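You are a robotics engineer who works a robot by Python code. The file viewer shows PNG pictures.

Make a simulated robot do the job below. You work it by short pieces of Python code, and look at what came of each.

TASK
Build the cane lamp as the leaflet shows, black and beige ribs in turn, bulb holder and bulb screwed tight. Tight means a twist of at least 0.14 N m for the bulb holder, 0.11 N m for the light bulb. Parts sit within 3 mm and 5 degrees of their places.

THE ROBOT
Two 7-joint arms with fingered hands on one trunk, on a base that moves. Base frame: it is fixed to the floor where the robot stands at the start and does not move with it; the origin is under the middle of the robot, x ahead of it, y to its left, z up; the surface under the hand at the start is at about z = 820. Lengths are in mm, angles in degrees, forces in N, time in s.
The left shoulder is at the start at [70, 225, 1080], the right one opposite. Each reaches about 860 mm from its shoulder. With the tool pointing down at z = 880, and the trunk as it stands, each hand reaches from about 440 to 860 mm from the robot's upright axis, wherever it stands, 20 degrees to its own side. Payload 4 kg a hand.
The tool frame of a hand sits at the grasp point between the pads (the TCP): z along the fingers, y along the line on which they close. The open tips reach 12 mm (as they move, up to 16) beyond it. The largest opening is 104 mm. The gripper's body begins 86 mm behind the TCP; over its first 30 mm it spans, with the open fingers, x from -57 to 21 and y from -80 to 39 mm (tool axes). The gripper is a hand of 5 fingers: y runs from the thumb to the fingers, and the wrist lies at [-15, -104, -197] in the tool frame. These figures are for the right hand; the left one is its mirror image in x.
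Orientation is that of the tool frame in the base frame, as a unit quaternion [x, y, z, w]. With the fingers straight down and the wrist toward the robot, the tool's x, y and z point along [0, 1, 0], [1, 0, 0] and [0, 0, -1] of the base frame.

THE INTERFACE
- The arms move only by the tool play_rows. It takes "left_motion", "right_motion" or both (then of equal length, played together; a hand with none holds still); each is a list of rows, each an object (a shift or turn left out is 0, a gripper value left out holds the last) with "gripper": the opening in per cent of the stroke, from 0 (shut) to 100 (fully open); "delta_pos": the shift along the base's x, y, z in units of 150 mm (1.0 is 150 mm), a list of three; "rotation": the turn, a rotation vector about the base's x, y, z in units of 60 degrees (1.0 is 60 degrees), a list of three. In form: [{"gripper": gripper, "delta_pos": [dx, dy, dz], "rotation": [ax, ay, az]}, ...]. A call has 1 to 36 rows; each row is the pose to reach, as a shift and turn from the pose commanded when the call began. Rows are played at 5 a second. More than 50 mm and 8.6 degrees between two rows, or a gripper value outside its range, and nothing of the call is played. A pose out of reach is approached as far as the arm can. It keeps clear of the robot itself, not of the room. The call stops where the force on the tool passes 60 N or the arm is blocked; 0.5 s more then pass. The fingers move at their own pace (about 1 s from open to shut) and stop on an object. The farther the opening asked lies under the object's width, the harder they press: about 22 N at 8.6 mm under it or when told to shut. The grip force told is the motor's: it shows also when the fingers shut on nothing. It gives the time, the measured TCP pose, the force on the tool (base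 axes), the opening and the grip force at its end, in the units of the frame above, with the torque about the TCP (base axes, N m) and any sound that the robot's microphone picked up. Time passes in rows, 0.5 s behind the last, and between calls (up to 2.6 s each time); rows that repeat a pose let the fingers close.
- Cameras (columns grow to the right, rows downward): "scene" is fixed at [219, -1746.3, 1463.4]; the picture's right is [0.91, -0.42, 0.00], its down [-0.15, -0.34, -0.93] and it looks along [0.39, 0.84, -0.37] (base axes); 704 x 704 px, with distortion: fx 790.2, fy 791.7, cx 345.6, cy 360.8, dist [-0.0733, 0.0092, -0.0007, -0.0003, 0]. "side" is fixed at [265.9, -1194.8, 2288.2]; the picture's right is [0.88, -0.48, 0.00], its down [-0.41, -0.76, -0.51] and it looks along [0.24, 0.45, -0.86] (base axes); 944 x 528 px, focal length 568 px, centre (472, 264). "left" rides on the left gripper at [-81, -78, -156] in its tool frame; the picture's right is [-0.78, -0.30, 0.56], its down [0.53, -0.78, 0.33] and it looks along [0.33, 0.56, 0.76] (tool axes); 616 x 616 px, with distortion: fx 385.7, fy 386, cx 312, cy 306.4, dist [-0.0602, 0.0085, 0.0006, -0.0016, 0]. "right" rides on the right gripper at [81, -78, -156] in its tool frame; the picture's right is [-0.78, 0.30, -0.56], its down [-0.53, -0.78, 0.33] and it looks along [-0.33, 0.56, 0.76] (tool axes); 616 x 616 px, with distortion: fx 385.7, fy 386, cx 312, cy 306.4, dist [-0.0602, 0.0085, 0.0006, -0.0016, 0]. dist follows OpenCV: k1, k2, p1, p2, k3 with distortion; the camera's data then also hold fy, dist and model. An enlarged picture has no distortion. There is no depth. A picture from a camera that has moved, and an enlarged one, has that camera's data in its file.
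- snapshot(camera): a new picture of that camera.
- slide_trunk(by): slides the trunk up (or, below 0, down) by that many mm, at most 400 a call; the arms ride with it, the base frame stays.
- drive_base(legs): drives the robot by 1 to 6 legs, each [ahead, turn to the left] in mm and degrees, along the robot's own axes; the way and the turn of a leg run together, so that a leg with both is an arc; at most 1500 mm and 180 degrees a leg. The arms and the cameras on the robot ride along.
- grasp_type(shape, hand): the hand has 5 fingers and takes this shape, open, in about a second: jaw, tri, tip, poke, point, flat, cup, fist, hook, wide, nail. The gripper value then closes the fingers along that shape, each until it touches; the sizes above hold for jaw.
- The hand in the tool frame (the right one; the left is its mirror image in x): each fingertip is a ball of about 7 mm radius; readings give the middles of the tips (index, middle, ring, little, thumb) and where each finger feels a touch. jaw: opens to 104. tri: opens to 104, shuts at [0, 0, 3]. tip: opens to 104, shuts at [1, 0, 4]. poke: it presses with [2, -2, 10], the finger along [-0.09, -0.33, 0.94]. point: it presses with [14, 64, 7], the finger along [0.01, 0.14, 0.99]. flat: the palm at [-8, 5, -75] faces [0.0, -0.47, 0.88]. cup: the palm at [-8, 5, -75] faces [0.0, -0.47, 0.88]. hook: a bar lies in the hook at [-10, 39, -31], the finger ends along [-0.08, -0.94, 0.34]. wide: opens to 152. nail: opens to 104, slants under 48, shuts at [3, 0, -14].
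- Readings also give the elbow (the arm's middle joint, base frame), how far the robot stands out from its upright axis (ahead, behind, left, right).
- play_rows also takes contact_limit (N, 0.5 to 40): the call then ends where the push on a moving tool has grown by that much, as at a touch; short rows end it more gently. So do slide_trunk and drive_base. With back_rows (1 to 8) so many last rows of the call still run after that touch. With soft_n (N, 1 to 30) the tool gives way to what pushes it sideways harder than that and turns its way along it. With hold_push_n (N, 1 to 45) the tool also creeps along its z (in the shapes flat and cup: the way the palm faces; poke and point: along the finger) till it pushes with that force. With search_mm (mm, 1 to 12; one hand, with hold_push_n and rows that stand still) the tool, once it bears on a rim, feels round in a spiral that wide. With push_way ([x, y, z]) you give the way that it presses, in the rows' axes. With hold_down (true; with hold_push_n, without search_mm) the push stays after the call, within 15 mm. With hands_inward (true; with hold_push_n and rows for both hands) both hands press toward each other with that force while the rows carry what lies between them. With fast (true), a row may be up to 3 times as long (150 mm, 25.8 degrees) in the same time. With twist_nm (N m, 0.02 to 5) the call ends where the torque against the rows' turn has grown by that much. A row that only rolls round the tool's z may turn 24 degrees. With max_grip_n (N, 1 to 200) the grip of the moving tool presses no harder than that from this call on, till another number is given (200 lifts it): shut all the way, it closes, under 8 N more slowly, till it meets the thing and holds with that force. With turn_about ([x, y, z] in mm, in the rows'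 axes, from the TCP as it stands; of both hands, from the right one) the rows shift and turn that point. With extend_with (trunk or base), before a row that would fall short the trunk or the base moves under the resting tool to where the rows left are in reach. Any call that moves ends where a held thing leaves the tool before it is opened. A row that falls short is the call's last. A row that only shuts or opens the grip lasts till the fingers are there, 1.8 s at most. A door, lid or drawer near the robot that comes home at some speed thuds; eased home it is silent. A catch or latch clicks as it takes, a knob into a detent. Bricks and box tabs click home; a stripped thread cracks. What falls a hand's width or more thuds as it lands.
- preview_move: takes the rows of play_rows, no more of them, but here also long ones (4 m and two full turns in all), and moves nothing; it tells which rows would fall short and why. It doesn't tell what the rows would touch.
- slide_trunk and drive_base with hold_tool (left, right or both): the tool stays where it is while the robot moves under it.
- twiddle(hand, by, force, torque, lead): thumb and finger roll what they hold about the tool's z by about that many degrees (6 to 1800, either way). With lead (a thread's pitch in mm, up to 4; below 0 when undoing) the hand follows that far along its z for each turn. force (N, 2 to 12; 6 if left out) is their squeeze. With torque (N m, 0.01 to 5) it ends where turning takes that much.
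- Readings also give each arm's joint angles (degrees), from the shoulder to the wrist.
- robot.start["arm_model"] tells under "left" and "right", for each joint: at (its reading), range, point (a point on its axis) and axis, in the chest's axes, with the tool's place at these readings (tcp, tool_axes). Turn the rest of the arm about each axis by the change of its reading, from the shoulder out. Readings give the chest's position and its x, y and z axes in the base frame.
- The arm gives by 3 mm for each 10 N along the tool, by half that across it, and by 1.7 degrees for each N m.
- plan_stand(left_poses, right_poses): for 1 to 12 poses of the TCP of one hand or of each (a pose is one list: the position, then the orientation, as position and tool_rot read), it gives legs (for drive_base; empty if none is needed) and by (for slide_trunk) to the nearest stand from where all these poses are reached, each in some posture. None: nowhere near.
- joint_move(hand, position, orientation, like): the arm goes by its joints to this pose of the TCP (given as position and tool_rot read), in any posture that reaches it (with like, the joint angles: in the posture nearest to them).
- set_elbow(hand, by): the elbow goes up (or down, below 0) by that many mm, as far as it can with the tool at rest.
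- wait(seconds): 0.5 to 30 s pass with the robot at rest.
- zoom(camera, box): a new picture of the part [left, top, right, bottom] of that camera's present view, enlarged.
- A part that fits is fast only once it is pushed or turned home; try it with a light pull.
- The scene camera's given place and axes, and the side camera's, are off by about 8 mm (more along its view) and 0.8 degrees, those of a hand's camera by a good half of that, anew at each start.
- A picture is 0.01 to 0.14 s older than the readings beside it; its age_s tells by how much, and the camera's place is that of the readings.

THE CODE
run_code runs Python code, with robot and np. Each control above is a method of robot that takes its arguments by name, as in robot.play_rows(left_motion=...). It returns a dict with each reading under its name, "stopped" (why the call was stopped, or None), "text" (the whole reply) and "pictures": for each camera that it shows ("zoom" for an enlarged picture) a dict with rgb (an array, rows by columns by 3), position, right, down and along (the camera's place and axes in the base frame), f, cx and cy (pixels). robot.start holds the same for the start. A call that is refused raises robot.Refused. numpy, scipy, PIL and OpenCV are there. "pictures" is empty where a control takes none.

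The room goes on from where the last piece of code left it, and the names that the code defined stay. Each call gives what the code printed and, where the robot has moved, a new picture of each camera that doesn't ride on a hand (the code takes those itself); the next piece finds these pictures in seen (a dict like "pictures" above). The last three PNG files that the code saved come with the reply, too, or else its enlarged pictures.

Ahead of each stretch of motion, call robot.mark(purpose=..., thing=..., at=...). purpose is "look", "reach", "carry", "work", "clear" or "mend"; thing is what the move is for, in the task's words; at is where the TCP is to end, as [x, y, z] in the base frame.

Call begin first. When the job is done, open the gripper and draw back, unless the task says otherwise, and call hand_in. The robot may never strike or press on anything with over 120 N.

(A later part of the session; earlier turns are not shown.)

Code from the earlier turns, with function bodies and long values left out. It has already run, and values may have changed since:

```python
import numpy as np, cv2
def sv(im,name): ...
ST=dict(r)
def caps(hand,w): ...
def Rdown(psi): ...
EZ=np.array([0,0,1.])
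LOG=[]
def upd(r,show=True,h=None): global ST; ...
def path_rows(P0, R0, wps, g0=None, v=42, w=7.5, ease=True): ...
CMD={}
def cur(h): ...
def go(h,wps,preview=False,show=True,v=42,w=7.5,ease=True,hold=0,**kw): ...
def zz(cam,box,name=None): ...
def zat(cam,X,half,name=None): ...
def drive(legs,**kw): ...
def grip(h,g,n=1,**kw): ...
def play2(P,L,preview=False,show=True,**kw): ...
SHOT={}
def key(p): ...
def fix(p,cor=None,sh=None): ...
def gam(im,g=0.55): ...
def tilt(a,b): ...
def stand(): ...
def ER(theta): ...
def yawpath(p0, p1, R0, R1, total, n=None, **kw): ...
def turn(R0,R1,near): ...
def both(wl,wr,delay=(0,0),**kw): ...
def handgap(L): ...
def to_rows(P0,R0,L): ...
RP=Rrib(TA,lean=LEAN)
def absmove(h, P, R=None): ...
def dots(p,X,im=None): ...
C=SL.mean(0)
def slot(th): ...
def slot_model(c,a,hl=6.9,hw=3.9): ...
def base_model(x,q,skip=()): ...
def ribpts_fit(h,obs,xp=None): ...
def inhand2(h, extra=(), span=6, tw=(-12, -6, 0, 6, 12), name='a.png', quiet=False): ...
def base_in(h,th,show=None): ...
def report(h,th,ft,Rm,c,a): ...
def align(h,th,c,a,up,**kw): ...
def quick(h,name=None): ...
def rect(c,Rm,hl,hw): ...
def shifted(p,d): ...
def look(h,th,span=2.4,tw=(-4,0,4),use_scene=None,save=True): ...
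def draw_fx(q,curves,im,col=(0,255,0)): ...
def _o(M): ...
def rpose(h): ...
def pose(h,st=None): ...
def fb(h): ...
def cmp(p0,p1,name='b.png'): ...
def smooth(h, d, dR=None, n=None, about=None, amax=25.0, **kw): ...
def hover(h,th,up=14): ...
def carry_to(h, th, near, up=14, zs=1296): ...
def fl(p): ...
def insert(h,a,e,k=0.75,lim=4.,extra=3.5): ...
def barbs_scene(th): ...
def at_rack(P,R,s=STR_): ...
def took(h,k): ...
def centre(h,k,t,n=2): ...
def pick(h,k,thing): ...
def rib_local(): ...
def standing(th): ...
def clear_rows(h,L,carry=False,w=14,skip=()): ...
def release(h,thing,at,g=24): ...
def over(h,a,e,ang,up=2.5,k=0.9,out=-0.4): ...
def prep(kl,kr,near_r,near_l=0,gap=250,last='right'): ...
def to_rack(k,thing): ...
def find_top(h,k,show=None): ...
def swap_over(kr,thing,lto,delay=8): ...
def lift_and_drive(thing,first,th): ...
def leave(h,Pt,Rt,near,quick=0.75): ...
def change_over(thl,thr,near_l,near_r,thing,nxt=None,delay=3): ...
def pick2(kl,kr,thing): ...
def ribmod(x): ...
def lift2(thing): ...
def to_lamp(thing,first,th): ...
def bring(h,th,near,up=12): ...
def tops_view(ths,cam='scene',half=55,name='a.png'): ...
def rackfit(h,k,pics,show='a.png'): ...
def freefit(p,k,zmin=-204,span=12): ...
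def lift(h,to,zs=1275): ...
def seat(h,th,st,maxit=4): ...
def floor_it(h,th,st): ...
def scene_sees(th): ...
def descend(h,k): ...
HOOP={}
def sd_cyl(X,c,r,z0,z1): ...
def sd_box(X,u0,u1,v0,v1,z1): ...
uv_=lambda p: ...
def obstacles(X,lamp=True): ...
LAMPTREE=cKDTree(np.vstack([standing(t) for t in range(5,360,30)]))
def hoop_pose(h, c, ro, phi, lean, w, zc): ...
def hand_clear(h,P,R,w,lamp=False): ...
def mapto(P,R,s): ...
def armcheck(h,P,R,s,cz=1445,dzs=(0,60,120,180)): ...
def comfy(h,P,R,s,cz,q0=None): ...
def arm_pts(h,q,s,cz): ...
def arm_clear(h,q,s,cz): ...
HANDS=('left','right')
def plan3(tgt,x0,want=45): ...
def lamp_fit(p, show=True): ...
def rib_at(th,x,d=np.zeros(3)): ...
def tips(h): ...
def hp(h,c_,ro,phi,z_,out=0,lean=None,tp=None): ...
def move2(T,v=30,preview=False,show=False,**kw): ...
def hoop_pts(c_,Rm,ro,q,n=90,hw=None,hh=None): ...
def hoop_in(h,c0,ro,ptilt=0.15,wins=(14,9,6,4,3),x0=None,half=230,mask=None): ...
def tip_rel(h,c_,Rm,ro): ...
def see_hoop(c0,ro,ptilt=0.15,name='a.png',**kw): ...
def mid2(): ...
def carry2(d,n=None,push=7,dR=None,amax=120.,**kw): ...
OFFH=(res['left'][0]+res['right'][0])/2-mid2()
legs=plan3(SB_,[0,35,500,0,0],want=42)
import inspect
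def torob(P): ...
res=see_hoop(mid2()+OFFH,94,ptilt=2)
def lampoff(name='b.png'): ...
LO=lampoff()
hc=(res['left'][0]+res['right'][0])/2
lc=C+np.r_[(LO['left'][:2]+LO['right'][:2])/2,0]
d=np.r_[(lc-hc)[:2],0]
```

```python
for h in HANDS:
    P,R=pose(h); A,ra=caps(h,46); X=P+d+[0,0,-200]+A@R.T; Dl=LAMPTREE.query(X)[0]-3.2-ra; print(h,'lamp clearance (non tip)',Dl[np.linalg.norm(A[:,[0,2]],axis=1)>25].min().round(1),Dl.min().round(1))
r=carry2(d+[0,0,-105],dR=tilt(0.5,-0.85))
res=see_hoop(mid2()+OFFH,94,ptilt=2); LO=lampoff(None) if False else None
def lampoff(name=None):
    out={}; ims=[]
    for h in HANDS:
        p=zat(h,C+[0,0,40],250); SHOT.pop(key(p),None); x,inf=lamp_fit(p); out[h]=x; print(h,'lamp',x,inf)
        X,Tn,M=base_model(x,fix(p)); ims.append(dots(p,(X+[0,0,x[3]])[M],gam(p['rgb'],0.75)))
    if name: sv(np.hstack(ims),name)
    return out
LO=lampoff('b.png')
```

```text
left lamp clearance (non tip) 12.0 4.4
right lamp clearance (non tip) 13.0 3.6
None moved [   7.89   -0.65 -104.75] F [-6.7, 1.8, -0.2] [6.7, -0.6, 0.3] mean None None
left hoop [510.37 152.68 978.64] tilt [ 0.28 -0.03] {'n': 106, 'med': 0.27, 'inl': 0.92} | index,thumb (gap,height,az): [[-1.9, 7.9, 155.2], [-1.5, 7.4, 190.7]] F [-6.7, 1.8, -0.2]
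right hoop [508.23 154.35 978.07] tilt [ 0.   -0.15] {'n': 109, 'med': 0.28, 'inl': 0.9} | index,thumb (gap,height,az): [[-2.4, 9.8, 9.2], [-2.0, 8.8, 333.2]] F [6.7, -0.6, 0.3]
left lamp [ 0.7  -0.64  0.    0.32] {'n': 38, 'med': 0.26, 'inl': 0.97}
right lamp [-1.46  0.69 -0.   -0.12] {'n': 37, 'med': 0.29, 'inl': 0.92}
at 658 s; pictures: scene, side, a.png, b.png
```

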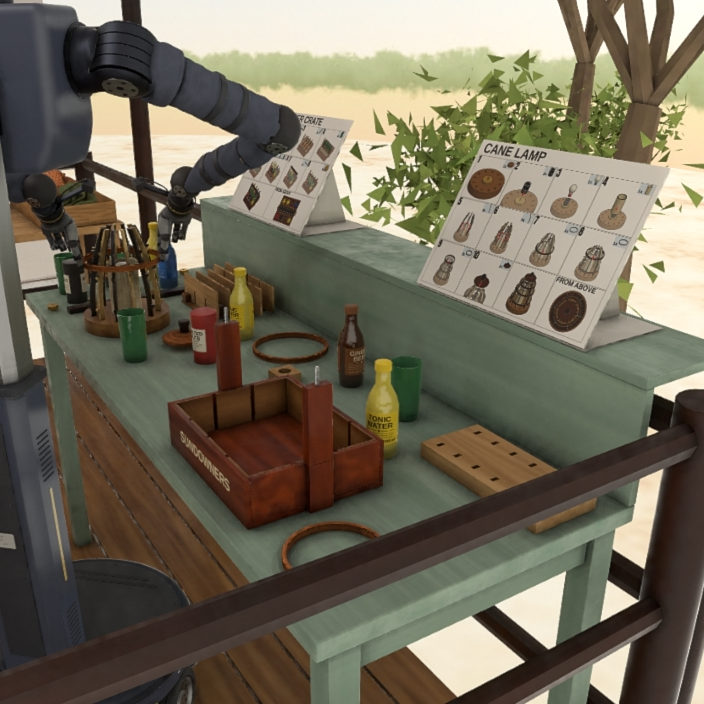

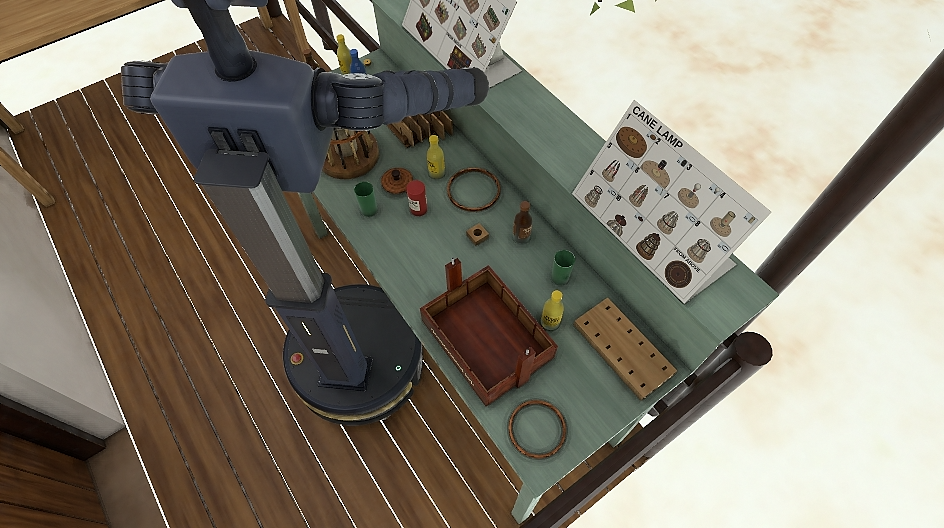

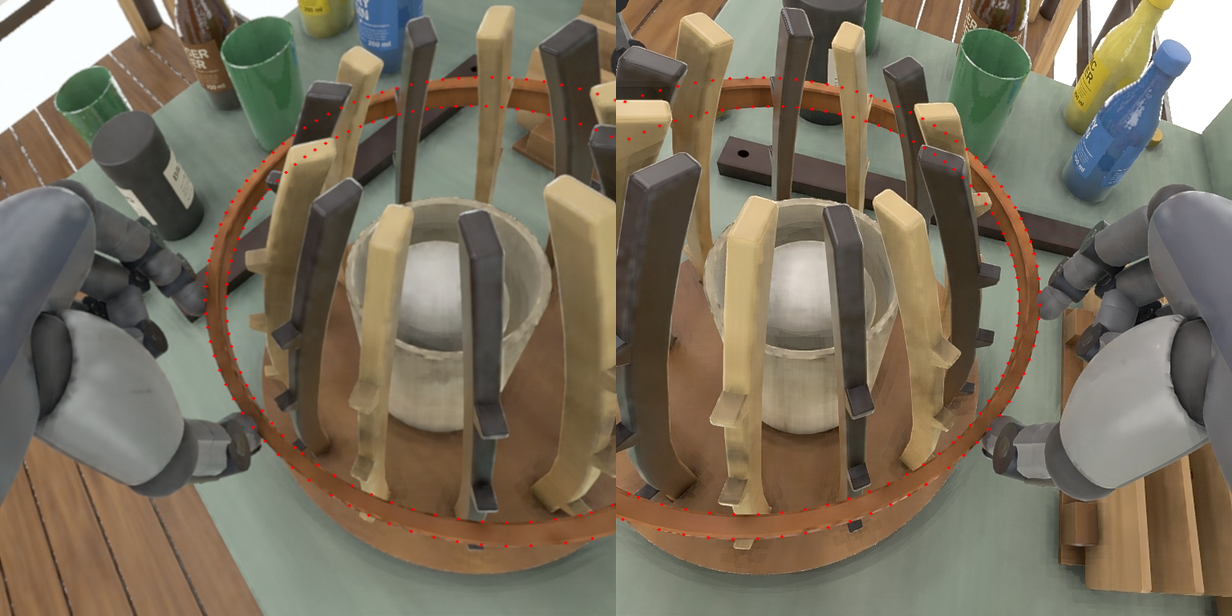

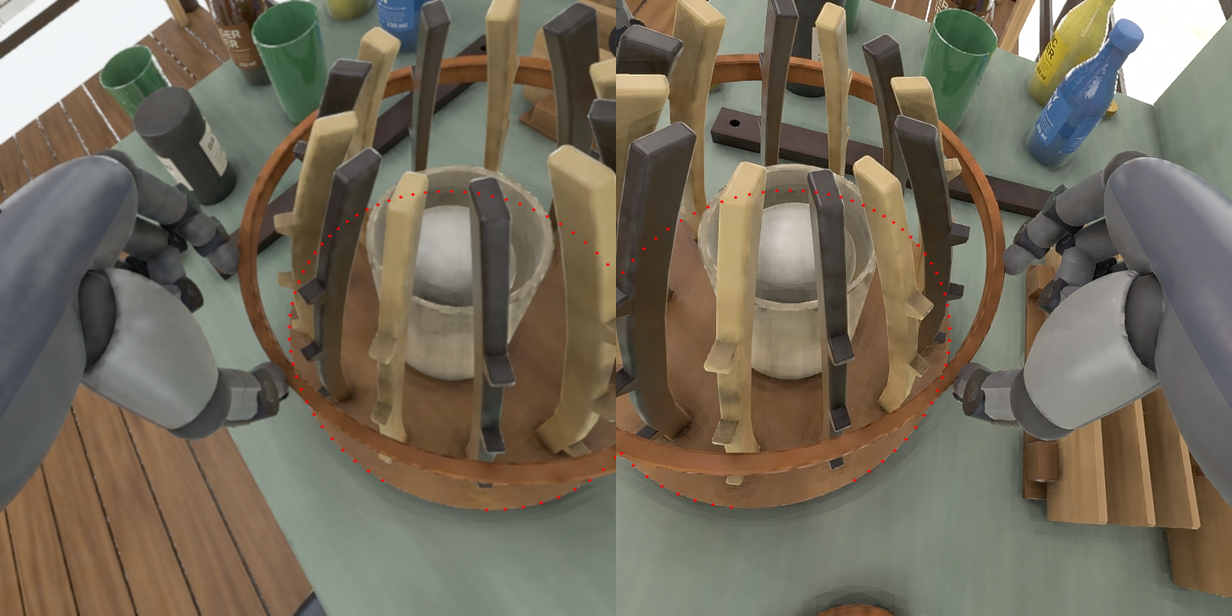

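```python
robot.mark(purpose='carry',thing='large hoop',at=[510,153,896])
r=robot.slide_trunk(by=-89,contact_limit=6); CMD.clear(); upd(r,False); print(r['stopped'],mid2()+OFFH,r['left_wrist_force'],r['right_wrist_force'])
res=see_hoop(mid2()+OFFH,94,ptilt=2); LO=lampoff()
```

```text
None [509.63 152.14 890.46] [-7.4, 1.4, -0.3] [6.7, -1.4, -0.7]
left hoop [510.54 154.01 888.55] tilt [1.35 0.75] {'n': 78, 'med': 0.56, 'inl': 0.91} | index,thumb (gap,height,az): [[-1.7, 8.2, 155.2], [-1.3, 8.1, 191.0]] F [-7.4, 1.4, -0.3]
right hoop [509.42 153.85 890.54] tilt [0.79 0.53] {'n': 86, 'med': 0.52, 'inl': 0.87} | index,thumb (gap,height,az): [[-2.0, 10.3, 9.4], [-2.1, 10.0, 333.5]] F [6.7, -1.4, -0.7]
left lamp [ 0.84 -0.15  0.    0.16] {'n': 24, 'med': 0.29, 'inl': 0.92}
right lamp [-0.53 -0.12  0.   -0.79] {'n': 23, 'med': 0.42, 'inl': 0.83}
at 664 s; pictures: scene, side, a.png
```

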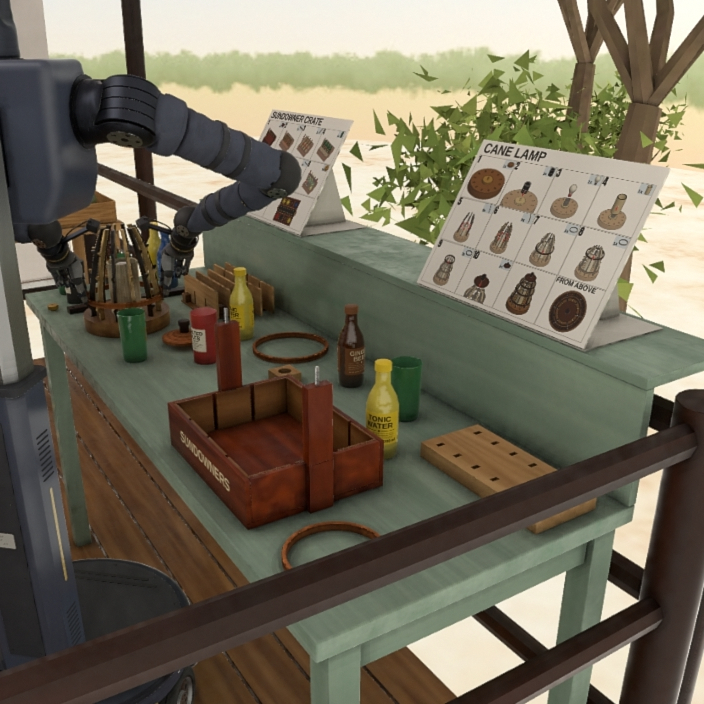

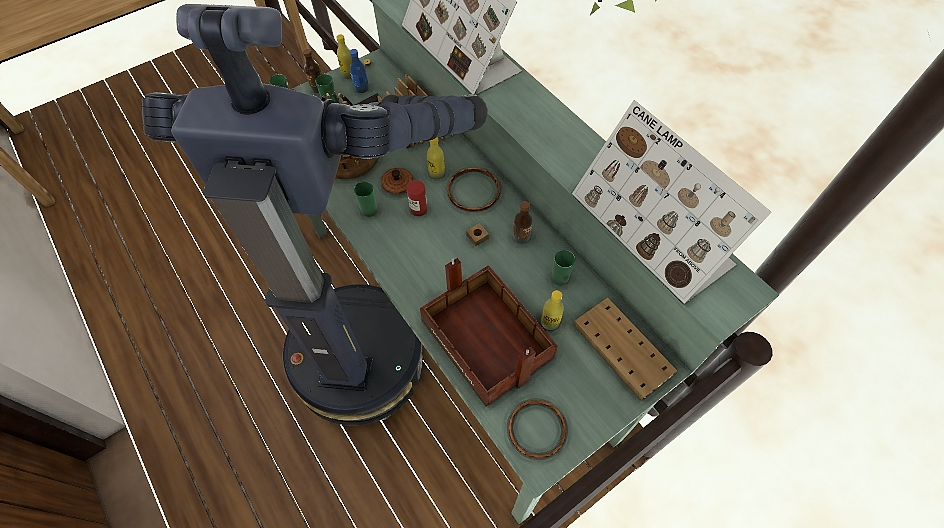

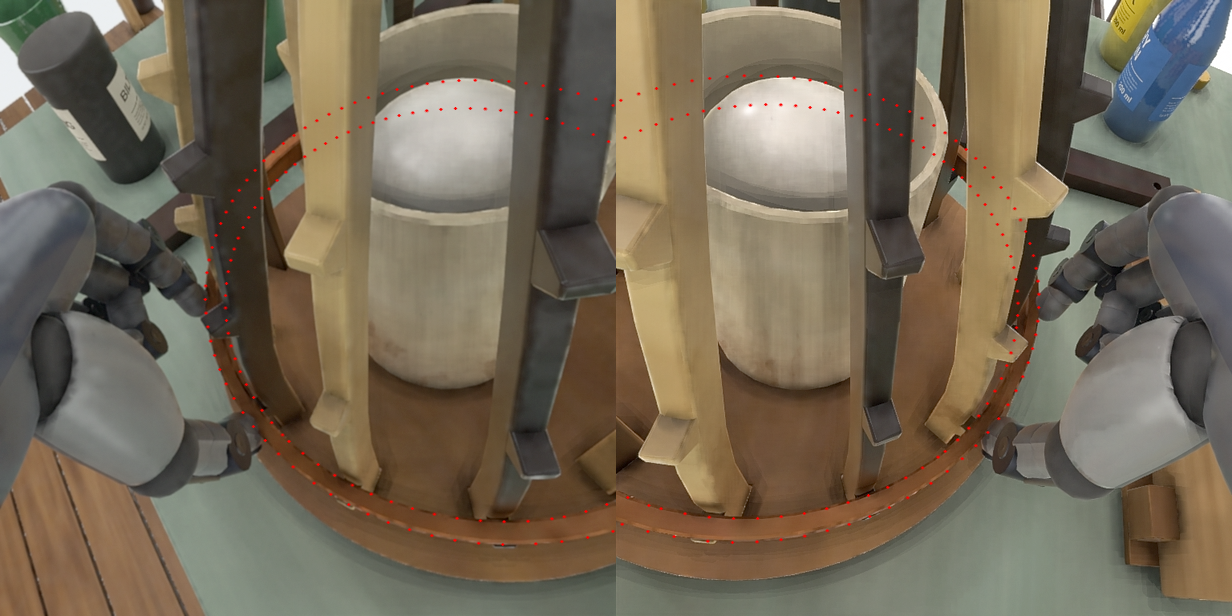

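```python
print(np.round(RP,1) if hasattr(RP,'shape') else RP)
p=zat('scene',C+[0,0,110],62); a=gam(p['rgb'],0.7)
p2=zz('scene',[420,215,620,345]); sv(a,'a.png'); sv(p2['rgb'],'b.png')
```

```text
[[ 0.1 -0.9  0.4]
 [-1.  -0.1  0. ]
 [-0.  -0.4 -0.9]]
at 664 s; pictures: a.png, b.png
```

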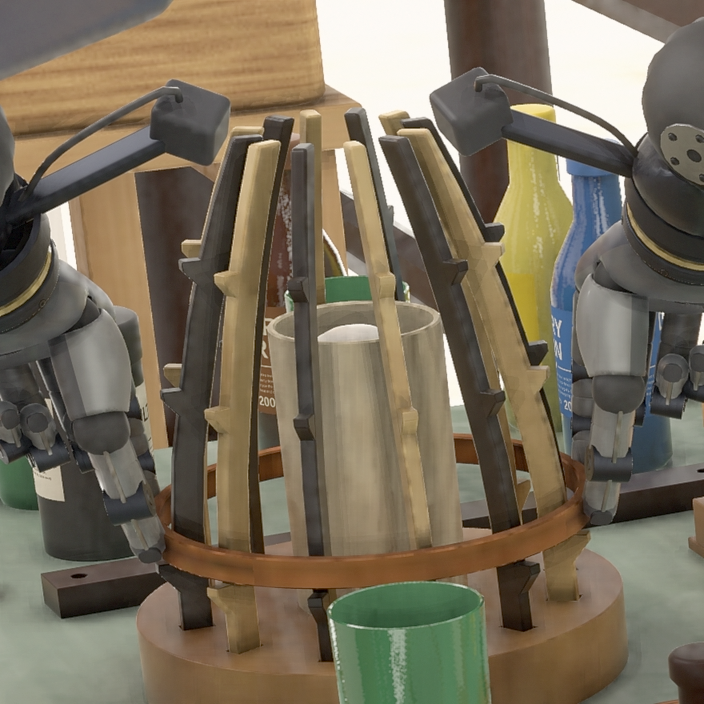

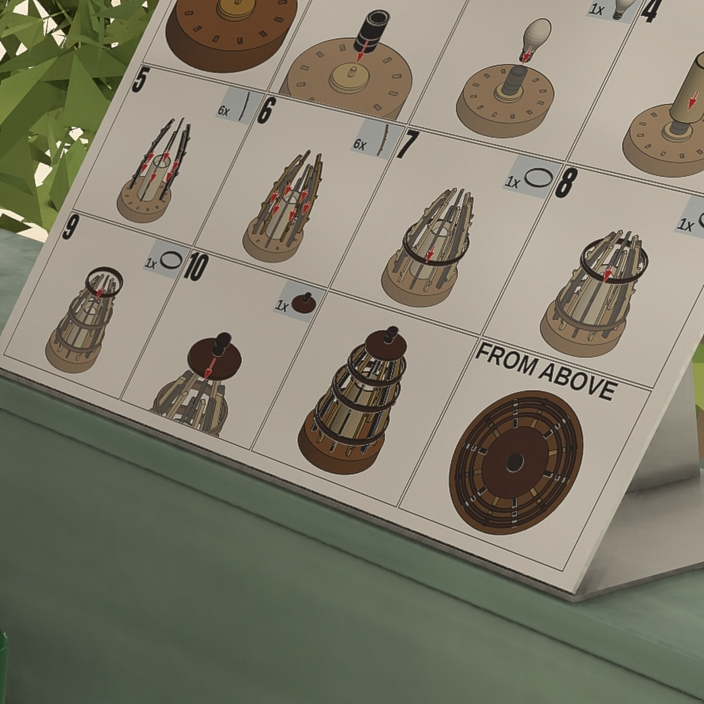

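```python
r=carry2([0,0,-7],n=5)
print(r['text'][:900])
p=zat('scene',C+[0,0,45],55); sv(gam(p['rgb'],0.7),'b.png')
res=see_hoop(mid2()+OFFH,94,ptilt=0.5)
```

```text
None moved [ 0.39 -0.08 -6.2 ] F [-7.5, 1.6, 2.1] [7.7, -1.5, 2.4] mean None None
time: 665.8
left_position: [415.5, 165.9, 896.4]
left_tool_rot: [0.058, 0.989, 0.003, 0.134]
left_wrist_force: [-7.5, 1.6, 2.1]
left_moment: [0.02, 0.01, 0.02]
left_grip_width: 44.5
left_grasp_force: 0.0
left_shape: tip
left_fingertips: [[-0.1, 30.1, 3.5], [8.6, -3.0, -47.2], [24.7, -6.4, -55.3], [36.3, -8.1, -62.3], [0.8, -31.0, 3.4]]
left_touch: [[-5.2, 29.6, 5.8], -, -, -, [-5.9, -28.8, 4.5]]
left_joint angles: [43.2, 34.7, -96.0, 116.2, -0.1, -87.1, 125.5]
left_elbow: [72.4, 215.5, 1149.3]
right_position: [603.8, 139.7, 897.5]
right_tool_rot: [0.066, 0.99, 0.029, -0.12]
right_wrist_force: [7.7, -1.5, 2.4]
right_moment: [-0.04, -0.03, 0.08]
right_grip_width: 45.3
right_grasp_force: 0.0
right_shape: tip
right_fingertips: [[-0.4, 28.7, 3.8], [-7.7, -3.8, -46.5], [-25.3, -6.6, -55.6], [-37.6, -7.8, -62.4], [0.7, -31.2, 3.4]]
right_touch: [[4.5, 27.8, 4.8], -, -, -, [5.1, -29.4, 4.5]]
rig
left hoop [511.56 152.65 886.37] tilt [-0.01 -0.02] {'n': 70, 'med': 0.68, 'inl': 0.87} | index,thumb (gap,height,az): [[-1.6, 6.1, 155.2], [-1.2, 4.7, 190.9]] F [-7.5, 1.6, 2.1]
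right hoop [509.34 154.03 885.63] tilt [0.11 0.23] {'n': 74, 'med': 0.6, 'inl': 0.8} | index,thumb (gap,height,az): [[-1.9, 9.7, 9.0], [-2.2, 7.9, 333.8]] F [7.7, -1.5, 2.4]
at 666 s; pictures: scene, side, b.png, a.png
```

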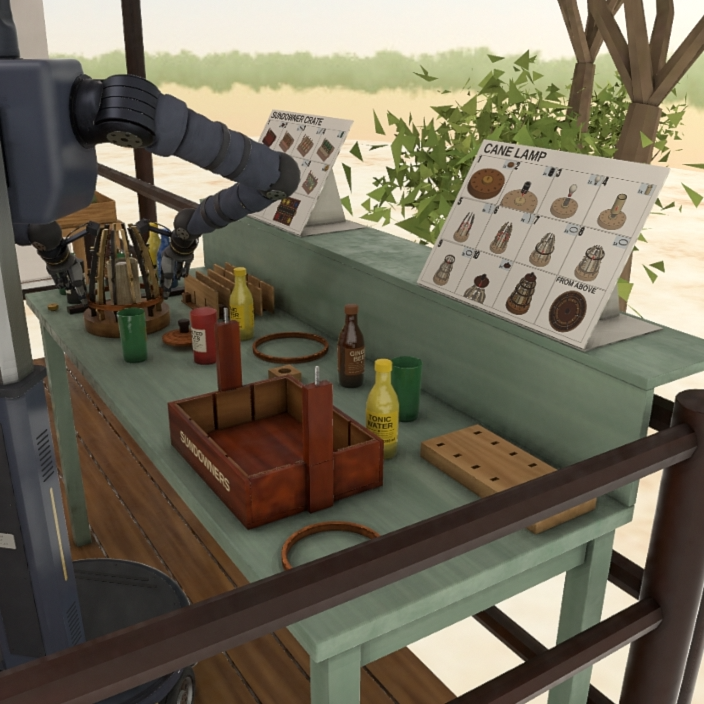

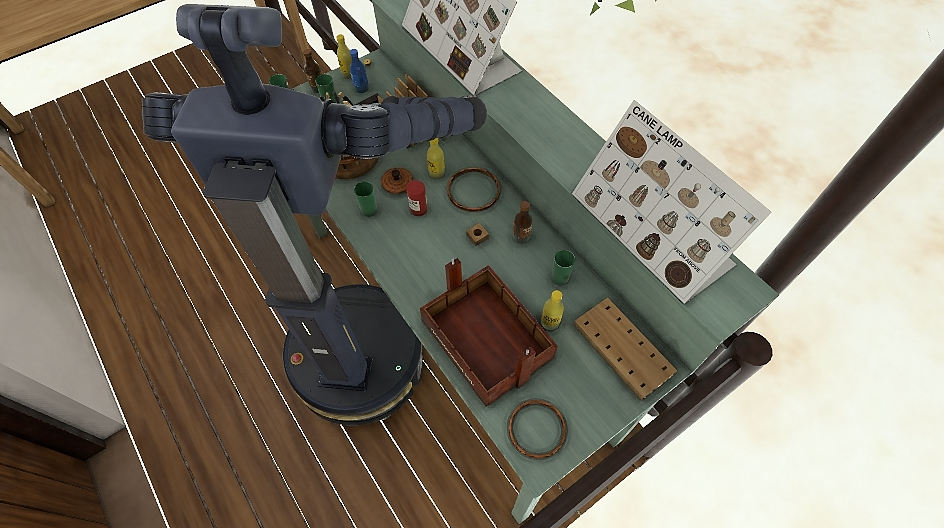

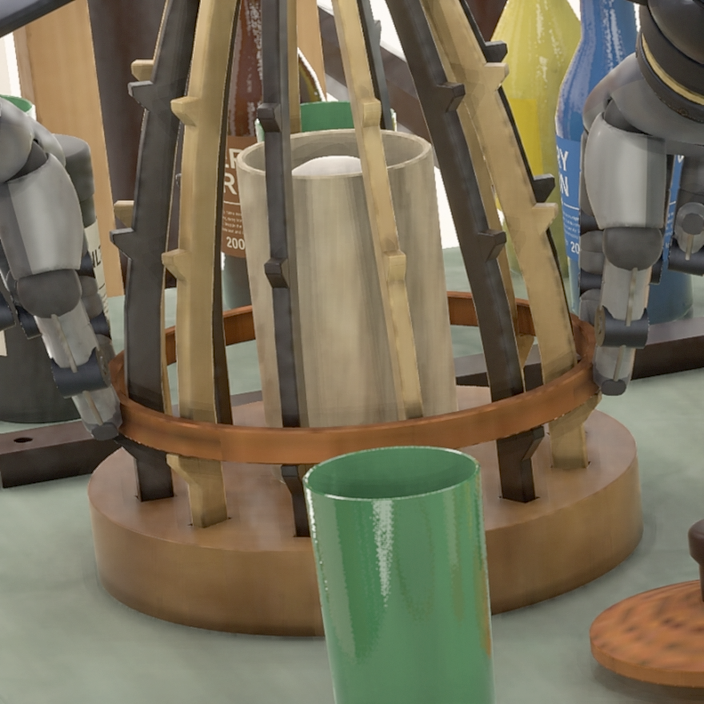

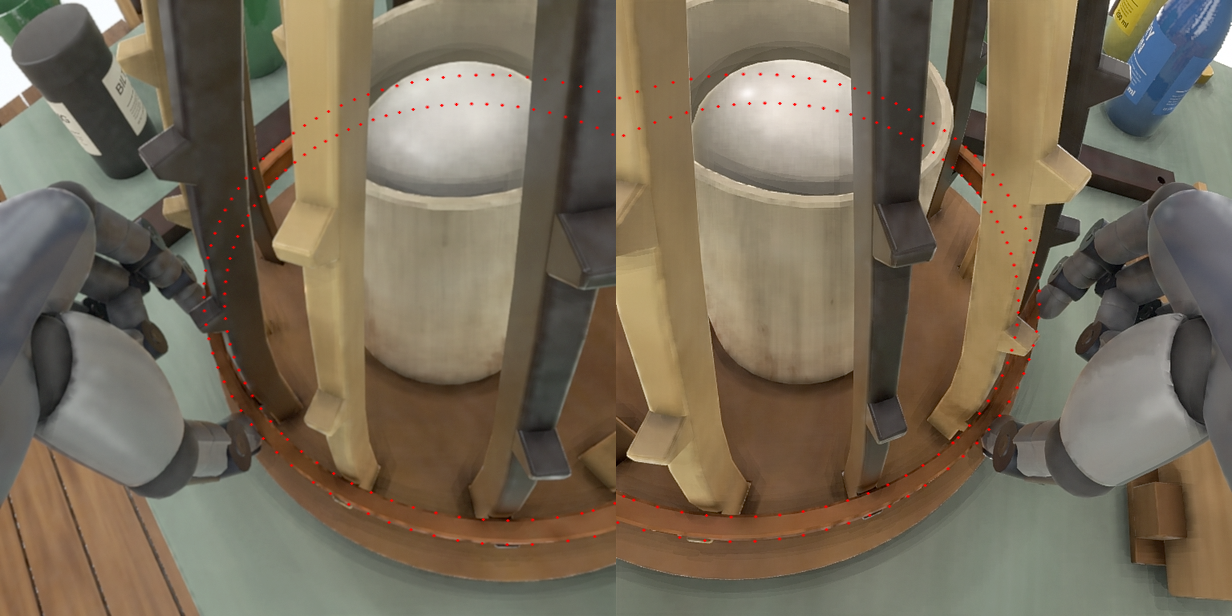

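```python
import re
seen_=set()
for t in LOG:
    for h in HANDS:
        m=re.search(h+r'_shape: (\w+)',t); w=re.search(h+r'_grip_width: ([\d.\-]+)',t); f=re.search(h+r'_fingertips: (.*)',t)
        if m and w and f:
            k=(h,m.group(1),round(float(w.group(1))/8))
            if k not in seen_: seen_.add(k); print(h,m.group(1),w.group(1),f.group(1))
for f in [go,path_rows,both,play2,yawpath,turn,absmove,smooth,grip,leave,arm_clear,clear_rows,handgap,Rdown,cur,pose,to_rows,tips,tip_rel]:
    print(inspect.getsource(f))
print(HOOP)
```

```text
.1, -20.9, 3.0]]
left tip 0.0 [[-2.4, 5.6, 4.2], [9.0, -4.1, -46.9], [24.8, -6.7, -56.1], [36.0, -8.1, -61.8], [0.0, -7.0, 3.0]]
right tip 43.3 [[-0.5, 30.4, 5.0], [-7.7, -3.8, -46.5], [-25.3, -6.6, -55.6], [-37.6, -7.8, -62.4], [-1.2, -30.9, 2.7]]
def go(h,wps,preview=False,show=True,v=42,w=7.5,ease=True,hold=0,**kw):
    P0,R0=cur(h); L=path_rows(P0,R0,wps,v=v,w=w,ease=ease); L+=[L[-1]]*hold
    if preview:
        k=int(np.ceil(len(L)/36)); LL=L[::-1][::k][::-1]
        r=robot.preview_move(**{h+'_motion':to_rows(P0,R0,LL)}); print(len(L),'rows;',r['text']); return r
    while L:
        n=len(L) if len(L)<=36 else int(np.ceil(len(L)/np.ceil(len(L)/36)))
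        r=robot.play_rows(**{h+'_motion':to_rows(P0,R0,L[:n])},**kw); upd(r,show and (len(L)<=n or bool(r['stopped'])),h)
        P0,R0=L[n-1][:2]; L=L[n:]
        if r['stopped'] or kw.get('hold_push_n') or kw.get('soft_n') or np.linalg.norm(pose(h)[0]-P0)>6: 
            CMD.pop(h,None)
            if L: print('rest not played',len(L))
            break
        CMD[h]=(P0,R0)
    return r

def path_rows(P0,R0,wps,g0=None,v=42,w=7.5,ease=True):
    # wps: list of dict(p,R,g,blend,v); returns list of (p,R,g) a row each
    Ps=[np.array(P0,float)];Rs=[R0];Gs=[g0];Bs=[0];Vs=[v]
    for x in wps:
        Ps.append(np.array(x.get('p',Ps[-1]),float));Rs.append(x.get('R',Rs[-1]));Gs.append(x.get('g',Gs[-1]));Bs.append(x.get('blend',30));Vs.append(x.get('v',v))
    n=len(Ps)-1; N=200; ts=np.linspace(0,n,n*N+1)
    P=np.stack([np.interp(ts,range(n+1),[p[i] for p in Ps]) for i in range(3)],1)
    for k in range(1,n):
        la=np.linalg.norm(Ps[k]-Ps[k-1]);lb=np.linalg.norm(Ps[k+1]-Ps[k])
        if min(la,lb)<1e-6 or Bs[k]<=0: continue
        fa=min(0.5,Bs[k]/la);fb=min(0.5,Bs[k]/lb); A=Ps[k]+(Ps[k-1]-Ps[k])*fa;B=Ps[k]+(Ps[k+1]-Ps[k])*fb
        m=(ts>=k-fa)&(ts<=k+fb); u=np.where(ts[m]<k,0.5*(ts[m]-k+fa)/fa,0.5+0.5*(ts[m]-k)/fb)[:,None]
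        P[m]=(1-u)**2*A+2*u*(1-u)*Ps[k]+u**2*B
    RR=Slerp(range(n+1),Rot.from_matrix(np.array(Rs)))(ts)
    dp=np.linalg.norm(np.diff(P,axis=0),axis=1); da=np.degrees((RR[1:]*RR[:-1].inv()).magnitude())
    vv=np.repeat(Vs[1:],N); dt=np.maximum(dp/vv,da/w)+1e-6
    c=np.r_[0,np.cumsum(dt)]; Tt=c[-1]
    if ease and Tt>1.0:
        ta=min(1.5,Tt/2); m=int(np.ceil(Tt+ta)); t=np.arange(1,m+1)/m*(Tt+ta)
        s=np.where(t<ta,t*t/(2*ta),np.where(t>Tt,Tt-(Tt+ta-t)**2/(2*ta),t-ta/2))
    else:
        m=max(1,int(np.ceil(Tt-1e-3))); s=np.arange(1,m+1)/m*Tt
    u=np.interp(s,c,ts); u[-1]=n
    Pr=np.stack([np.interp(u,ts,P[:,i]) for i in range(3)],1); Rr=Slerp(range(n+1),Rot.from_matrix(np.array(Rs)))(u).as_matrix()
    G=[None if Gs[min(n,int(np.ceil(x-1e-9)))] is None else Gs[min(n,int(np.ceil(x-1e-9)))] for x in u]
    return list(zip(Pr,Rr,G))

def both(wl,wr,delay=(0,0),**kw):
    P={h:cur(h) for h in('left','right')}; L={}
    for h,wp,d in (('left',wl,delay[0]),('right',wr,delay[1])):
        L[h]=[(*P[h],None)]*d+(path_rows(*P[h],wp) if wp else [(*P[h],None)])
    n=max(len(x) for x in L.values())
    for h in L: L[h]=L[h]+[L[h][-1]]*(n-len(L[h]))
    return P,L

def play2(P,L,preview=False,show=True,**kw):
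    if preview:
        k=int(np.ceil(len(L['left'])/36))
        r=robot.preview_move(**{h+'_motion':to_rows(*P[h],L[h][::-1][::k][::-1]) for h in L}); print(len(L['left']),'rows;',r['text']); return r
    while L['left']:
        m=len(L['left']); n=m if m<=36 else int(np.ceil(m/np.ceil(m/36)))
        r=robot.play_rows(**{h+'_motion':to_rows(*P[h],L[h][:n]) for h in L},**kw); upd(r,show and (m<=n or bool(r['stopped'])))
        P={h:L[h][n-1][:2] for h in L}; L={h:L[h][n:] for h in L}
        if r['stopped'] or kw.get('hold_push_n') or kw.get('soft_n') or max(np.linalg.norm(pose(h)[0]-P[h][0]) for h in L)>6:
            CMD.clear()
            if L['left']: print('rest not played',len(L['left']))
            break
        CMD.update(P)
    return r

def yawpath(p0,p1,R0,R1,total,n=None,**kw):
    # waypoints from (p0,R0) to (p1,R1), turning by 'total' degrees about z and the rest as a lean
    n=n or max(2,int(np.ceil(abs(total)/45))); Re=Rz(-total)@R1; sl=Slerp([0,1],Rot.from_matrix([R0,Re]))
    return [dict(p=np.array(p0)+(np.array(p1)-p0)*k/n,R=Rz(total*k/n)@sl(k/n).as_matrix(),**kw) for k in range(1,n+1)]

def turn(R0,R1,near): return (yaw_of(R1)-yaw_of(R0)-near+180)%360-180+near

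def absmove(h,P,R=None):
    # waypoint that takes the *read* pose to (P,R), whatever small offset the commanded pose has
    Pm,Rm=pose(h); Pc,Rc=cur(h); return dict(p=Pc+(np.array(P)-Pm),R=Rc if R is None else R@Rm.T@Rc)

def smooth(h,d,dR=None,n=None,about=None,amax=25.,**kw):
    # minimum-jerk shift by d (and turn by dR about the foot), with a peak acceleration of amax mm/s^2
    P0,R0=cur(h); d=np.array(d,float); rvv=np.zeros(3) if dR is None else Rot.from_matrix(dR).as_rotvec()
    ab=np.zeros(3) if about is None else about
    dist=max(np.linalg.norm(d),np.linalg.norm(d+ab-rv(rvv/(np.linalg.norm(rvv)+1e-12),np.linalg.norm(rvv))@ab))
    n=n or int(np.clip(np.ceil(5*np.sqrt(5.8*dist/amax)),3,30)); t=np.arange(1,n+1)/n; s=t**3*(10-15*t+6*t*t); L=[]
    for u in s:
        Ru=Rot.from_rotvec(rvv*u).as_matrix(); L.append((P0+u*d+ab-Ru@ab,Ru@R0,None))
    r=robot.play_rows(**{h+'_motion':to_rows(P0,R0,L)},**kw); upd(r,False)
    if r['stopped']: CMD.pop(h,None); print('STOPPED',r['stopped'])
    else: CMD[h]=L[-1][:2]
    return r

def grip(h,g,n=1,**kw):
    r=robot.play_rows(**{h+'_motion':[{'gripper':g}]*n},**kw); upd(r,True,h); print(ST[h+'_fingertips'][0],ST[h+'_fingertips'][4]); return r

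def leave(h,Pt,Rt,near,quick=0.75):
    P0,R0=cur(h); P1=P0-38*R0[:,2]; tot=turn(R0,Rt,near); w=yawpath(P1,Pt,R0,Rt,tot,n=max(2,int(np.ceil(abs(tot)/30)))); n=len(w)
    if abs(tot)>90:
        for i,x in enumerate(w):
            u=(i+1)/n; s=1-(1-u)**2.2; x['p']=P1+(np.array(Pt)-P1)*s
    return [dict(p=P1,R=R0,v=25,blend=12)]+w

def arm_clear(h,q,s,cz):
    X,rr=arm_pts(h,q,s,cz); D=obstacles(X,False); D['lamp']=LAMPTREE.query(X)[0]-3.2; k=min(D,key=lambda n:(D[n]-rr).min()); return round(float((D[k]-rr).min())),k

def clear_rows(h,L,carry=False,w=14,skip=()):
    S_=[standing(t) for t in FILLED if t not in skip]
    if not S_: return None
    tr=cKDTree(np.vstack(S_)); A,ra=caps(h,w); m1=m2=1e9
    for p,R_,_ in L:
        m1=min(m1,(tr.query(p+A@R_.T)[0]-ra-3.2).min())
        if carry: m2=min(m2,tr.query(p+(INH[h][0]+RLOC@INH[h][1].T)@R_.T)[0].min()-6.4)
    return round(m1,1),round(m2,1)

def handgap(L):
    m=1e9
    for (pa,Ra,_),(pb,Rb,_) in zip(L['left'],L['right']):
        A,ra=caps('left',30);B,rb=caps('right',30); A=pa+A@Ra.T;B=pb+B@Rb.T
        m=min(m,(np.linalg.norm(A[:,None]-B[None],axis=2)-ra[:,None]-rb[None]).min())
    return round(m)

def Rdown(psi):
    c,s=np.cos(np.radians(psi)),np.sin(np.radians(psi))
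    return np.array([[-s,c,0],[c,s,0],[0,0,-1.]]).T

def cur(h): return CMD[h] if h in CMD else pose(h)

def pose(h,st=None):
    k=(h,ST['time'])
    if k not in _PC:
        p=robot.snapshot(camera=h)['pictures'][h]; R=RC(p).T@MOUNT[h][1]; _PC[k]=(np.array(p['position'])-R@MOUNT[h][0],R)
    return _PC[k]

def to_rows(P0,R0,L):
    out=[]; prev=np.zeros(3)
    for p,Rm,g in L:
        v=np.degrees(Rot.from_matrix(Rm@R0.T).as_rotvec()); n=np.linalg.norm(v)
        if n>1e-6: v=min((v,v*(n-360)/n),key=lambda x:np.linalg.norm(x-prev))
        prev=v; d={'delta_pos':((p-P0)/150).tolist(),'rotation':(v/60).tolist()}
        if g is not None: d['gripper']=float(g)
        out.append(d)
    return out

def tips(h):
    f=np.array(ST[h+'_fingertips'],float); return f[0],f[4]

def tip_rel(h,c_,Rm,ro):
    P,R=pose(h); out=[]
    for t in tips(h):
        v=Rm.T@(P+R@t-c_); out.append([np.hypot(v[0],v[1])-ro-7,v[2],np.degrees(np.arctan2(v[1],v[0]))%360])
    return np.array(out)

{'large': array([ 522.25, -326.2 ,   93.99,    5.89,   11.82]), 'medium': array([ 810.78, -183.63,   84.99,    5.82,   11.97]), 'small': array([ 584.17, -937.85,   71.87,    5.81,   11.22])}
at 666 s; pictures: none, as the robot has not moved
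```

```python
seen_=set()
for t in LOG:
    for h in HANDS:
        m=re.search(h+r'_shape: (\w+)',t); w=re.search(h+r'_grip_width: ([\d.\-]+)',t); f=re.search(h+r'_fingertips: (.*)',t)
        if m and w and f:
            k=(h,m.group(1),round(float(w.group(1))/15))
            if k not in seen_: seen_.add(k); print(h,m.group(1),w.group(1),f.group(1))
HM=np.r_[HOOP['medium'][:2],820.5]
def pinch_pose(c,rm,az,lean,zc):
    # thumb inside; y points outward along az; the hand leans outward
    er=ER(az); sl,cl=np.sin(np.radians(lean)),np.cos(np.radians(lean)); z=-sl*er-cl*EZ; y=cl*er-sl*EZ; R=np.array([np.cross(y,z),y,z]).T
    return np.array([c[0],c[1],zc])+rm*er-3.5*z,R
s=stand()
for az in (40,50,60,70,80,90,140,160,180):
    P,R=pinch_pose(HM,82,az,8,830.5)
    print(az,P.round(),hand_clear('right',P,R,30),[ (cz,comfy('right',P,R,s,cz)) for cz in (1250,1350)])
for az in (20,50,80,110,140):
    P,R=pinch_pose(C,82,az,8,968)
    print('lamp',az,P.round(),[ (cz,comfy('right',P,R,s,cz),comfy('right',P+[0,0,125],R,s,cz)) for cz in (1350,1440)])
```

```text
left tip 103.5 [[0.0, 57.3, 2.7], [9.7, -3.1, -42.0], [24.0, -8.1, -49.9], [36.0, -9.0, -54.5], [0.6, -59.0, 1.7]]
right tip 104.2 [[0.7, 57.8, 2.1], [-8.7, -3.8, -47.5], [-24.8, -6.7, -54.9], [-36.7, -7.7, -61.2], [-0.4, -59.8, 1.3]]
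left tip 51.1 [[0.4, 32.8, 5.0], [8.7, -3.6, -47.0], [24.7, -7.7, -55.8], [36.0, -8.4, -62.4], [-0.6, -34.0, 3.1]]
left tip 34.1 [[-0.8, 23.1, 3.5], [9.1, -3.1, -49.1], [24.4, -7.4, -57.0], [35.9, -7.4, -62.7], [-0.1, -23.8, 2.8]]
right tip 71.9 [[-0.5, 43.5, 3.7], [-8.7, -3.8, -47.5], [-24.8, -6.7, -54.9], [-36.7, -7.7, -61.2], [0.0, -45.9, 3.0]]
right tip 49.1 [[1.1, 29.2, 4.6], [-8.5, -3.9, -53.9], [-25.1, -7.4, -61.2], [-36.2, -7.7, -66.4], [-0.1, -34.1, 3.3]]
right tip 61.5 [[-0.8, 36.6, 3.5], [-8.9, -2.9, -51.2], [-24.8, -6.1, -58.8], [-36.4, -6.8, -64.7], [0.4, -38.5, 2.5]]
right tip 92.5 [[-0.6, 51.7, 4.4], [-9.9, -3.1, -47.7], [-25.3, -7.5, -55.7], [-36.2, -7.2, -62.1], [0.0, -51.3, 2.7]]
right tip 25.5 [[0.1, 19.1, 4.4], [-8.6, -3.9, -47.0], [-25.0, -7.0, -56.4], [-36.2, -7.6, -61.7], [0.9, -21.3, 3.0]]
left tip 7.4 [[-0.4, 9.3, 4.5], [7.7, -4.6, -56.9], [25.4, -6.4, -64.4], [35.5, -6.2, -68.8], [-0.4, -11.4, 3.1]]
right tip 7.7 [[1.2, 11.4, 4.1], [-8.4, -3.5, -52.5], [-25.4, -7.2, -60.8], [-36.2, -7.1, -66.5], [-0.4, -10.6, 3.2]]
right tip 7.1 [[1.2, 11.4, 4.1], [-8.0, -2.1, -59.4], [-25.4, -4.4, -66.2], [-37.5, -5.8, -69.7], [-0.4, -10.6, 3.2]]
left tip 7.9 [[-0.5, 9.8, 2.9], [7.7, -2.5, -59.2], [24.9, -4.4, -64.4], [37.0, -5.5, -70.2], [-1.3, -10.5, 2.4]]
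40 [ 874. -131.  834.] (-23, 'wall') [(1250, (26, 150, [-15, 63, -2, 106, -138, 57, -142])), (1350, (19, 150, [1, 65, -33, 92, -145, 40, -130]))]
50 [ 864. -120.  834.] (-16, 'wall') [(1250, (21, 100, [-10, 74, -15, 106, -131, 46, -144])), (1350, (25, 150, [2, 65, -35, 92, -139, 36, -143]))]
60 [ 852. -112.  834.] (-6, 'wall') [(1250, (15, 100, [-8, 74, -17, 106, -125, 44, -157])), (1350, (14, 150, [3, 65, -36, 92, -132, 34, -158]))]
70 [ 839. -106.  834.] (7, 'wall') [(1250, (11, 50, [27, 82, -60, 106, -118, 33, -161])), (1350, (12, 100, [32, 72, -76, 91, -126, 22, -157]))]
80 [ 825. -102.  834.] (23, 'wall') [(1250, (3, 0, [102, 79, -144, 106, -108, 20, -168])), (1350, (-3, 50, [74, 68, -131, 91, -133, 7, -142]))]
90 [ 811. -101.  834.] (20, 'yellow') [(1250, (-17, 0, [102, 78, -143, 106, -95, 20, -189])), (1350, (-17, 50, [75, 67, -131, 91, -94, 6, -189]))]
140 [ 748. -131.  834.] (-24, 'yellow') [(1250, (-79, 150, [-8, 64, -10, 107, -93, 70, -251])), (1350, (-89, 150, [8, 65, -42, 93, -88, 52, -261]))]
160 [ 733. -155.  834.] (9, 'yellow') [(1250, (-96, 150, [-8, 64, -10, 108, -91, 79, -268])), (1350, (-105, 150, [8, 65, -43, 94, -88, 61, -277]))]
180 [ 728. -184.  834.] (26, 'can') [(1250, (-113, 100, [0, 74, -26, 109, -86, 77, -285])), (1350, (-121, 150, [7, 65, -42, 95, -91, 70, -293]))]
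lamp 20 [587. 182. 971.] [(1350, (32, 50, [82, 15, -111, 94, -125, 83, -56]), (19, 0, [91, 19, -98, 101, -117, 96, -62])), (1440, (31, 100, [74, 11, -116, 83, -131, 75, -55]), (31, 0, [92, 14, -116, 96, -117, 80, -54]))]
lamp 50 [563. 217. 971.] [(1350, (34, 50, [82, 15, -110, 92, -130, 69, -83]), (34, 0, [90, 19, -98, 99, -120, 81, -90])), (1440, (27, 100, [74, 11, -115, 81, -137, 61, -80]), (35, 50, [82, 17, -103, 95, -129, 75, -87]))]
lamp 80 [524. 235. 971.] [(1350, (37, 50, [82, 14, -110, 90, -127, 54, -111]), (41, 0, [90, 18, -98, 97, -116, 66, -118])), (1440, (30, 100, [74, 10, -115, 79, -134, 46, -109]), (38, 50, [82, 16, -103, 93, -126, 60, -115]))]
lamp 110 [481. 231. 971.] [(1350, (26, 50, [82, 13, -110, 88, -114, 42, -146]), (22, 0, [90, 16, -98, 95, -104, 56, -150])), (1440, (24, 100, [74, 8, -115, 77, -119, 34, -147]), (28, 0, [92, 11, -116, 91, -107, 39, -144]))]
lamp 140 [446. 207. 971.] [(1350, (-17, 50, [82, 11, -110, 87, -92, 39, -189]), (-14, 0, [90, 15, -98, 94, -87, 53, -186])), (1440, (-23, 100, [74, 7, -116, 76, -92, 31, -195]), (-16, 50, [82, 13, -103, 90, -94, 46, -188]))]
at 666 s; pictures: none, as the robot has not moved
```

```python
def best(h,P,R,s,cz,seeds):
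    o=[comfy(h,P,R,s,cz,q0) for q0 in seeds]; o=[x for x in o if x]; return max(o) if o else None
SEED=[[60,50,-90,100,-130,50,j] for j in (-100,0,100)]
for az in range(-200,-50,15):
    P,R=pinch_pose(HM,82,az,8,830.5); b=best('right',P,R,s,1352,SEED)
    print(az,P.round(),hand_clear('right',P,R,30),b,arm_clear('right',b[2],s,1352) if b else None, best('right',P+[0,0,260],R,s,1440,SEED))
for az in range(-160,21,30):
    P,R=pinch_pose(C,82,az,8,968)
    print('lamp',az,P.round(),[ (cz,best('right',P,R,s,cz,SEED),best('right',P+[0,0,125],R,s,cz,SEED)) for cz in (1440,)])
print(ST['right_joint angles'])
```

```text
-200 [ 733. -155.  834.] (9, 'yellow') (41, 200, [-4, 54, -20, 93, -99, 74, 82]) (65, 'wall') (24, 150, [-10, 63, 4, 115, -89, 91, 98])
-185 [ 729. -176.  834.] (27, 'can') (34, 200, [-5, 54, -20, 94, -101, 81, 69]) (71, 'wall') (22, 100, [-11, 73, -3, 116, -83, 87, 84])
-170 [ 730. -198.  834.] (20, 'can') (30, 150, [7, 65, -42, 95, -94, 74, 59]) (72, 'wall') (21, 100, [-13, 73, -1, 117, -84, 94, 71])
-155 [ 736. -218.  834.] (25, 'can') (30, 150, [5, 65, -41, 96, -99, 80, 47]) (79, 'wall') (14, 100, [-15, 73, 0, 117, -88, 101, 58])
-140 [ 748. -237.  834.] (47, 'can') (30, 150, [4, 65, -40, 96, -104, 84, 35]) (79, 'wall') (13, 50, [-17, 82, -5, 118, -87, 96, 44])
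-125 [ 763. -251.  834.] (31, 'block') (27, 150, [2, 65, -38, 97, -111, 88, 22]) (83, 'wall') (13, 50, [-22, 82, 1, 119, -93, 100, 30])
-110 [ 783. -261.  834.] (22, 'wall') (25, 150, [0, 65, -36, 97, -119, 90, 9]) (82, 'wall') (12, 50, [-27, 82, 6, 119, -100, 103, 15])
-95 [ 804. -266.  834.] (9, 'wall') (25, 150, [-2, 65, -35, 97, -126, 90, -5]) (85, 'wall') (11, 50, [-32, 81, 10, 119, -108, 104, -1])
-80 [ 825. -265.  834.] (2, 'wall') (26, 150, [-3, 65, -33, 97, -134, 89, -19]) (81, 'wall') (12, 50, [-35, 81, 14, 119, -116, 103, -17])
-65 [ 846. -258.  834.] (1, 'wall') (24, 150, [-4, 65, -32, 97, -140, 85, -32]) (81, 'wall') (14, 50, [-38, 81, 17, 119, -123, 100, -32])
lamp -160 [432. 125. 971.] [(1440, (32, 200, [52, 9, -84, 77, -97, 76, 98]), (36, 100, [72, 13, -91, 91, -80, 74, 109]))]
lamp -130 [457.  90. 971.] [(1440, (33, 150, [63, 10, -101, 79, -85, 77, 73]), (35, 50, [82, 12, -104, 93, -69, 78, 81]))]
lamp -100 [495.  72. 971.] [(1440, (30, 100, [74, 7, -117, 81, -79, 78, 48]), (31, 0, [92, 10, -116, 95, -65, 81, 53]))]
lamp -70 [538.  76. 971.] [(1440, (29, 100, [74, 9, -117, 83, -91, 86, 24]), (25, 0, [92, 11, -116, 97, -77, 90, 28]))]
lamp -40 [573. 101. 971.] [(1440, (26, 100, [74, 10, -116, 84, -106, 89, -2]), (21, 0, [92, 13, -116, 98, -92, 94, 1]))]
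lamp -10 [591. 139. 971.] [(1440, (30, 100, [74, 11, -116, 84, -121, 85, -29]), (25, 0, [92, 14, -116, 98, -106, 90, -27]))]
lamp 20 [587. 182. 971.] [(1440, (31, 100, [74, 11, -116, 83, -131, 75, -55]), (31, 0, [92, 14, -116, 96, -117, 80, -54]))]
[57.8, 42.6, -97.7, 98.5, -149.0, 29.6, -117.0]
at 666 s; pictures: none, as the robot has not moved
```

```python
AZM=-130
PL,RL=cur('left'); PR_,RR_=cur('right'); e2=(PL-PR_)*[1,1,0]; e2/=np.linalg.norm(e2)
Pm,Rm_=pinch_pose(HM,82,AZM,8,830.5); Ph=Pm+[0,0,55]
RLp=Rdown(20); PLp=np.array([345,215,1090.])
wl=[dict(p=PL+9*e2,R=RL,v=6,blend=3),dict(p=PL+40*e2+[0,0,100],R=RL,v=35,blend=40),dict(p=PLp,R=RLp,v=35)]
P1=PR_-8*e2; P2=PR_-30*e2+[0,0,125]; P3=np.array([Ph[0]-10,Ph[1]+15,1030.])
tot=turn(RR_,Rm_,-210); print(tot)
ws=yawpath(P2,Ph,RR_,Rm_,tot,n=8)
for k,x in enumerate(ws):
    u=(k+1)/8; uu=min(1,u/0.8); sxy=uu*uu*(3-2*uu)*0.5+0.5*uu
    x['p']=np.r_[P2[:2]+(Ph-P2)[:2]*sxy,np.interp(u,[0,.125,.25,.5,.625,.75,1],[P2[2],1050,1055,1050,1030,990,Ph[2]])]
wr=[dict(p=P1,R=RR_,v=6,blend=3),dict(p=P2,R=RR_,v=35,blend=30)]+ws
P_,L_=both(wl,wr); print(len(L_['left']),'gap',handgap(L_))
def rows_clear(h,L,w=50):
    A,ra=caps(h,w); out=[]
    for p,R_,_ in L:
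        X=p+A@R_.T; D=obstacles(X,False); D['lamp']=LAMPTREE.query(X)[0]-3.2; k=min(D,key=lambda n:(D[n]-ra).min()); out.append((round(float((D[k]-ra).min())),k))
    return out
for h in HANDS: print(h,rows_clear(h,L_[h])[::2])
play2(P_,L_,preview=True)
```

```text
-212.67356393029146
35 gap 58
left [(5, 'lamp'), (23, 'lamp'), (49, 'lamp'), (63, 'lamp'), (69, 'lamp'), (81, 'lamp'), (96, 'lamp'), (105, 'lamp'), (105, 'lamp'), (105, 'lamp'), (105, 'lamp'), (105, 'lamp'), (105, 'lamp'), (105, 'lamp'), (105, 'lamp'), (105, 'lamp'), (105, 'lamp'), (105, 'lamp')]
right [(7, 'lamp'), (23, 'lamp'), (49, 'lamp'), (61, 'lamp'), (79, 'lamp'), (101, 'lamp'), (103, 'yellow'), (71, 'yellow'), (57, 'yellow'), (62, 'yellow'), (77, 'yellow'), (85, 'yellow'), (99, 'yellow'), (103, 'can'), (100, 'can'), (84, 'block'), (59, 'block'), (48, 'block')]
35 rows; every row is in reach
left fingertips at the last pose, as now bent (base frame): [[374.0, 224.0, 1086.0], [340.0, 222.0, 1137.0], [331.0, 236.0, 1145.0], [327.0, 246.0, 1152.0], [317.0, 204.0, 1087.0]]
right fingertips at the last pose, as now bent (base frame): [[736.0, -270.0, 880.0], [746.0, -245.0, 935.0], [734.0, -232.0, 943.0], [725.0, -225.0, 950.0], [774.0, -224.0, 889.0]]
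at 666 s; pictures: scene, side
```

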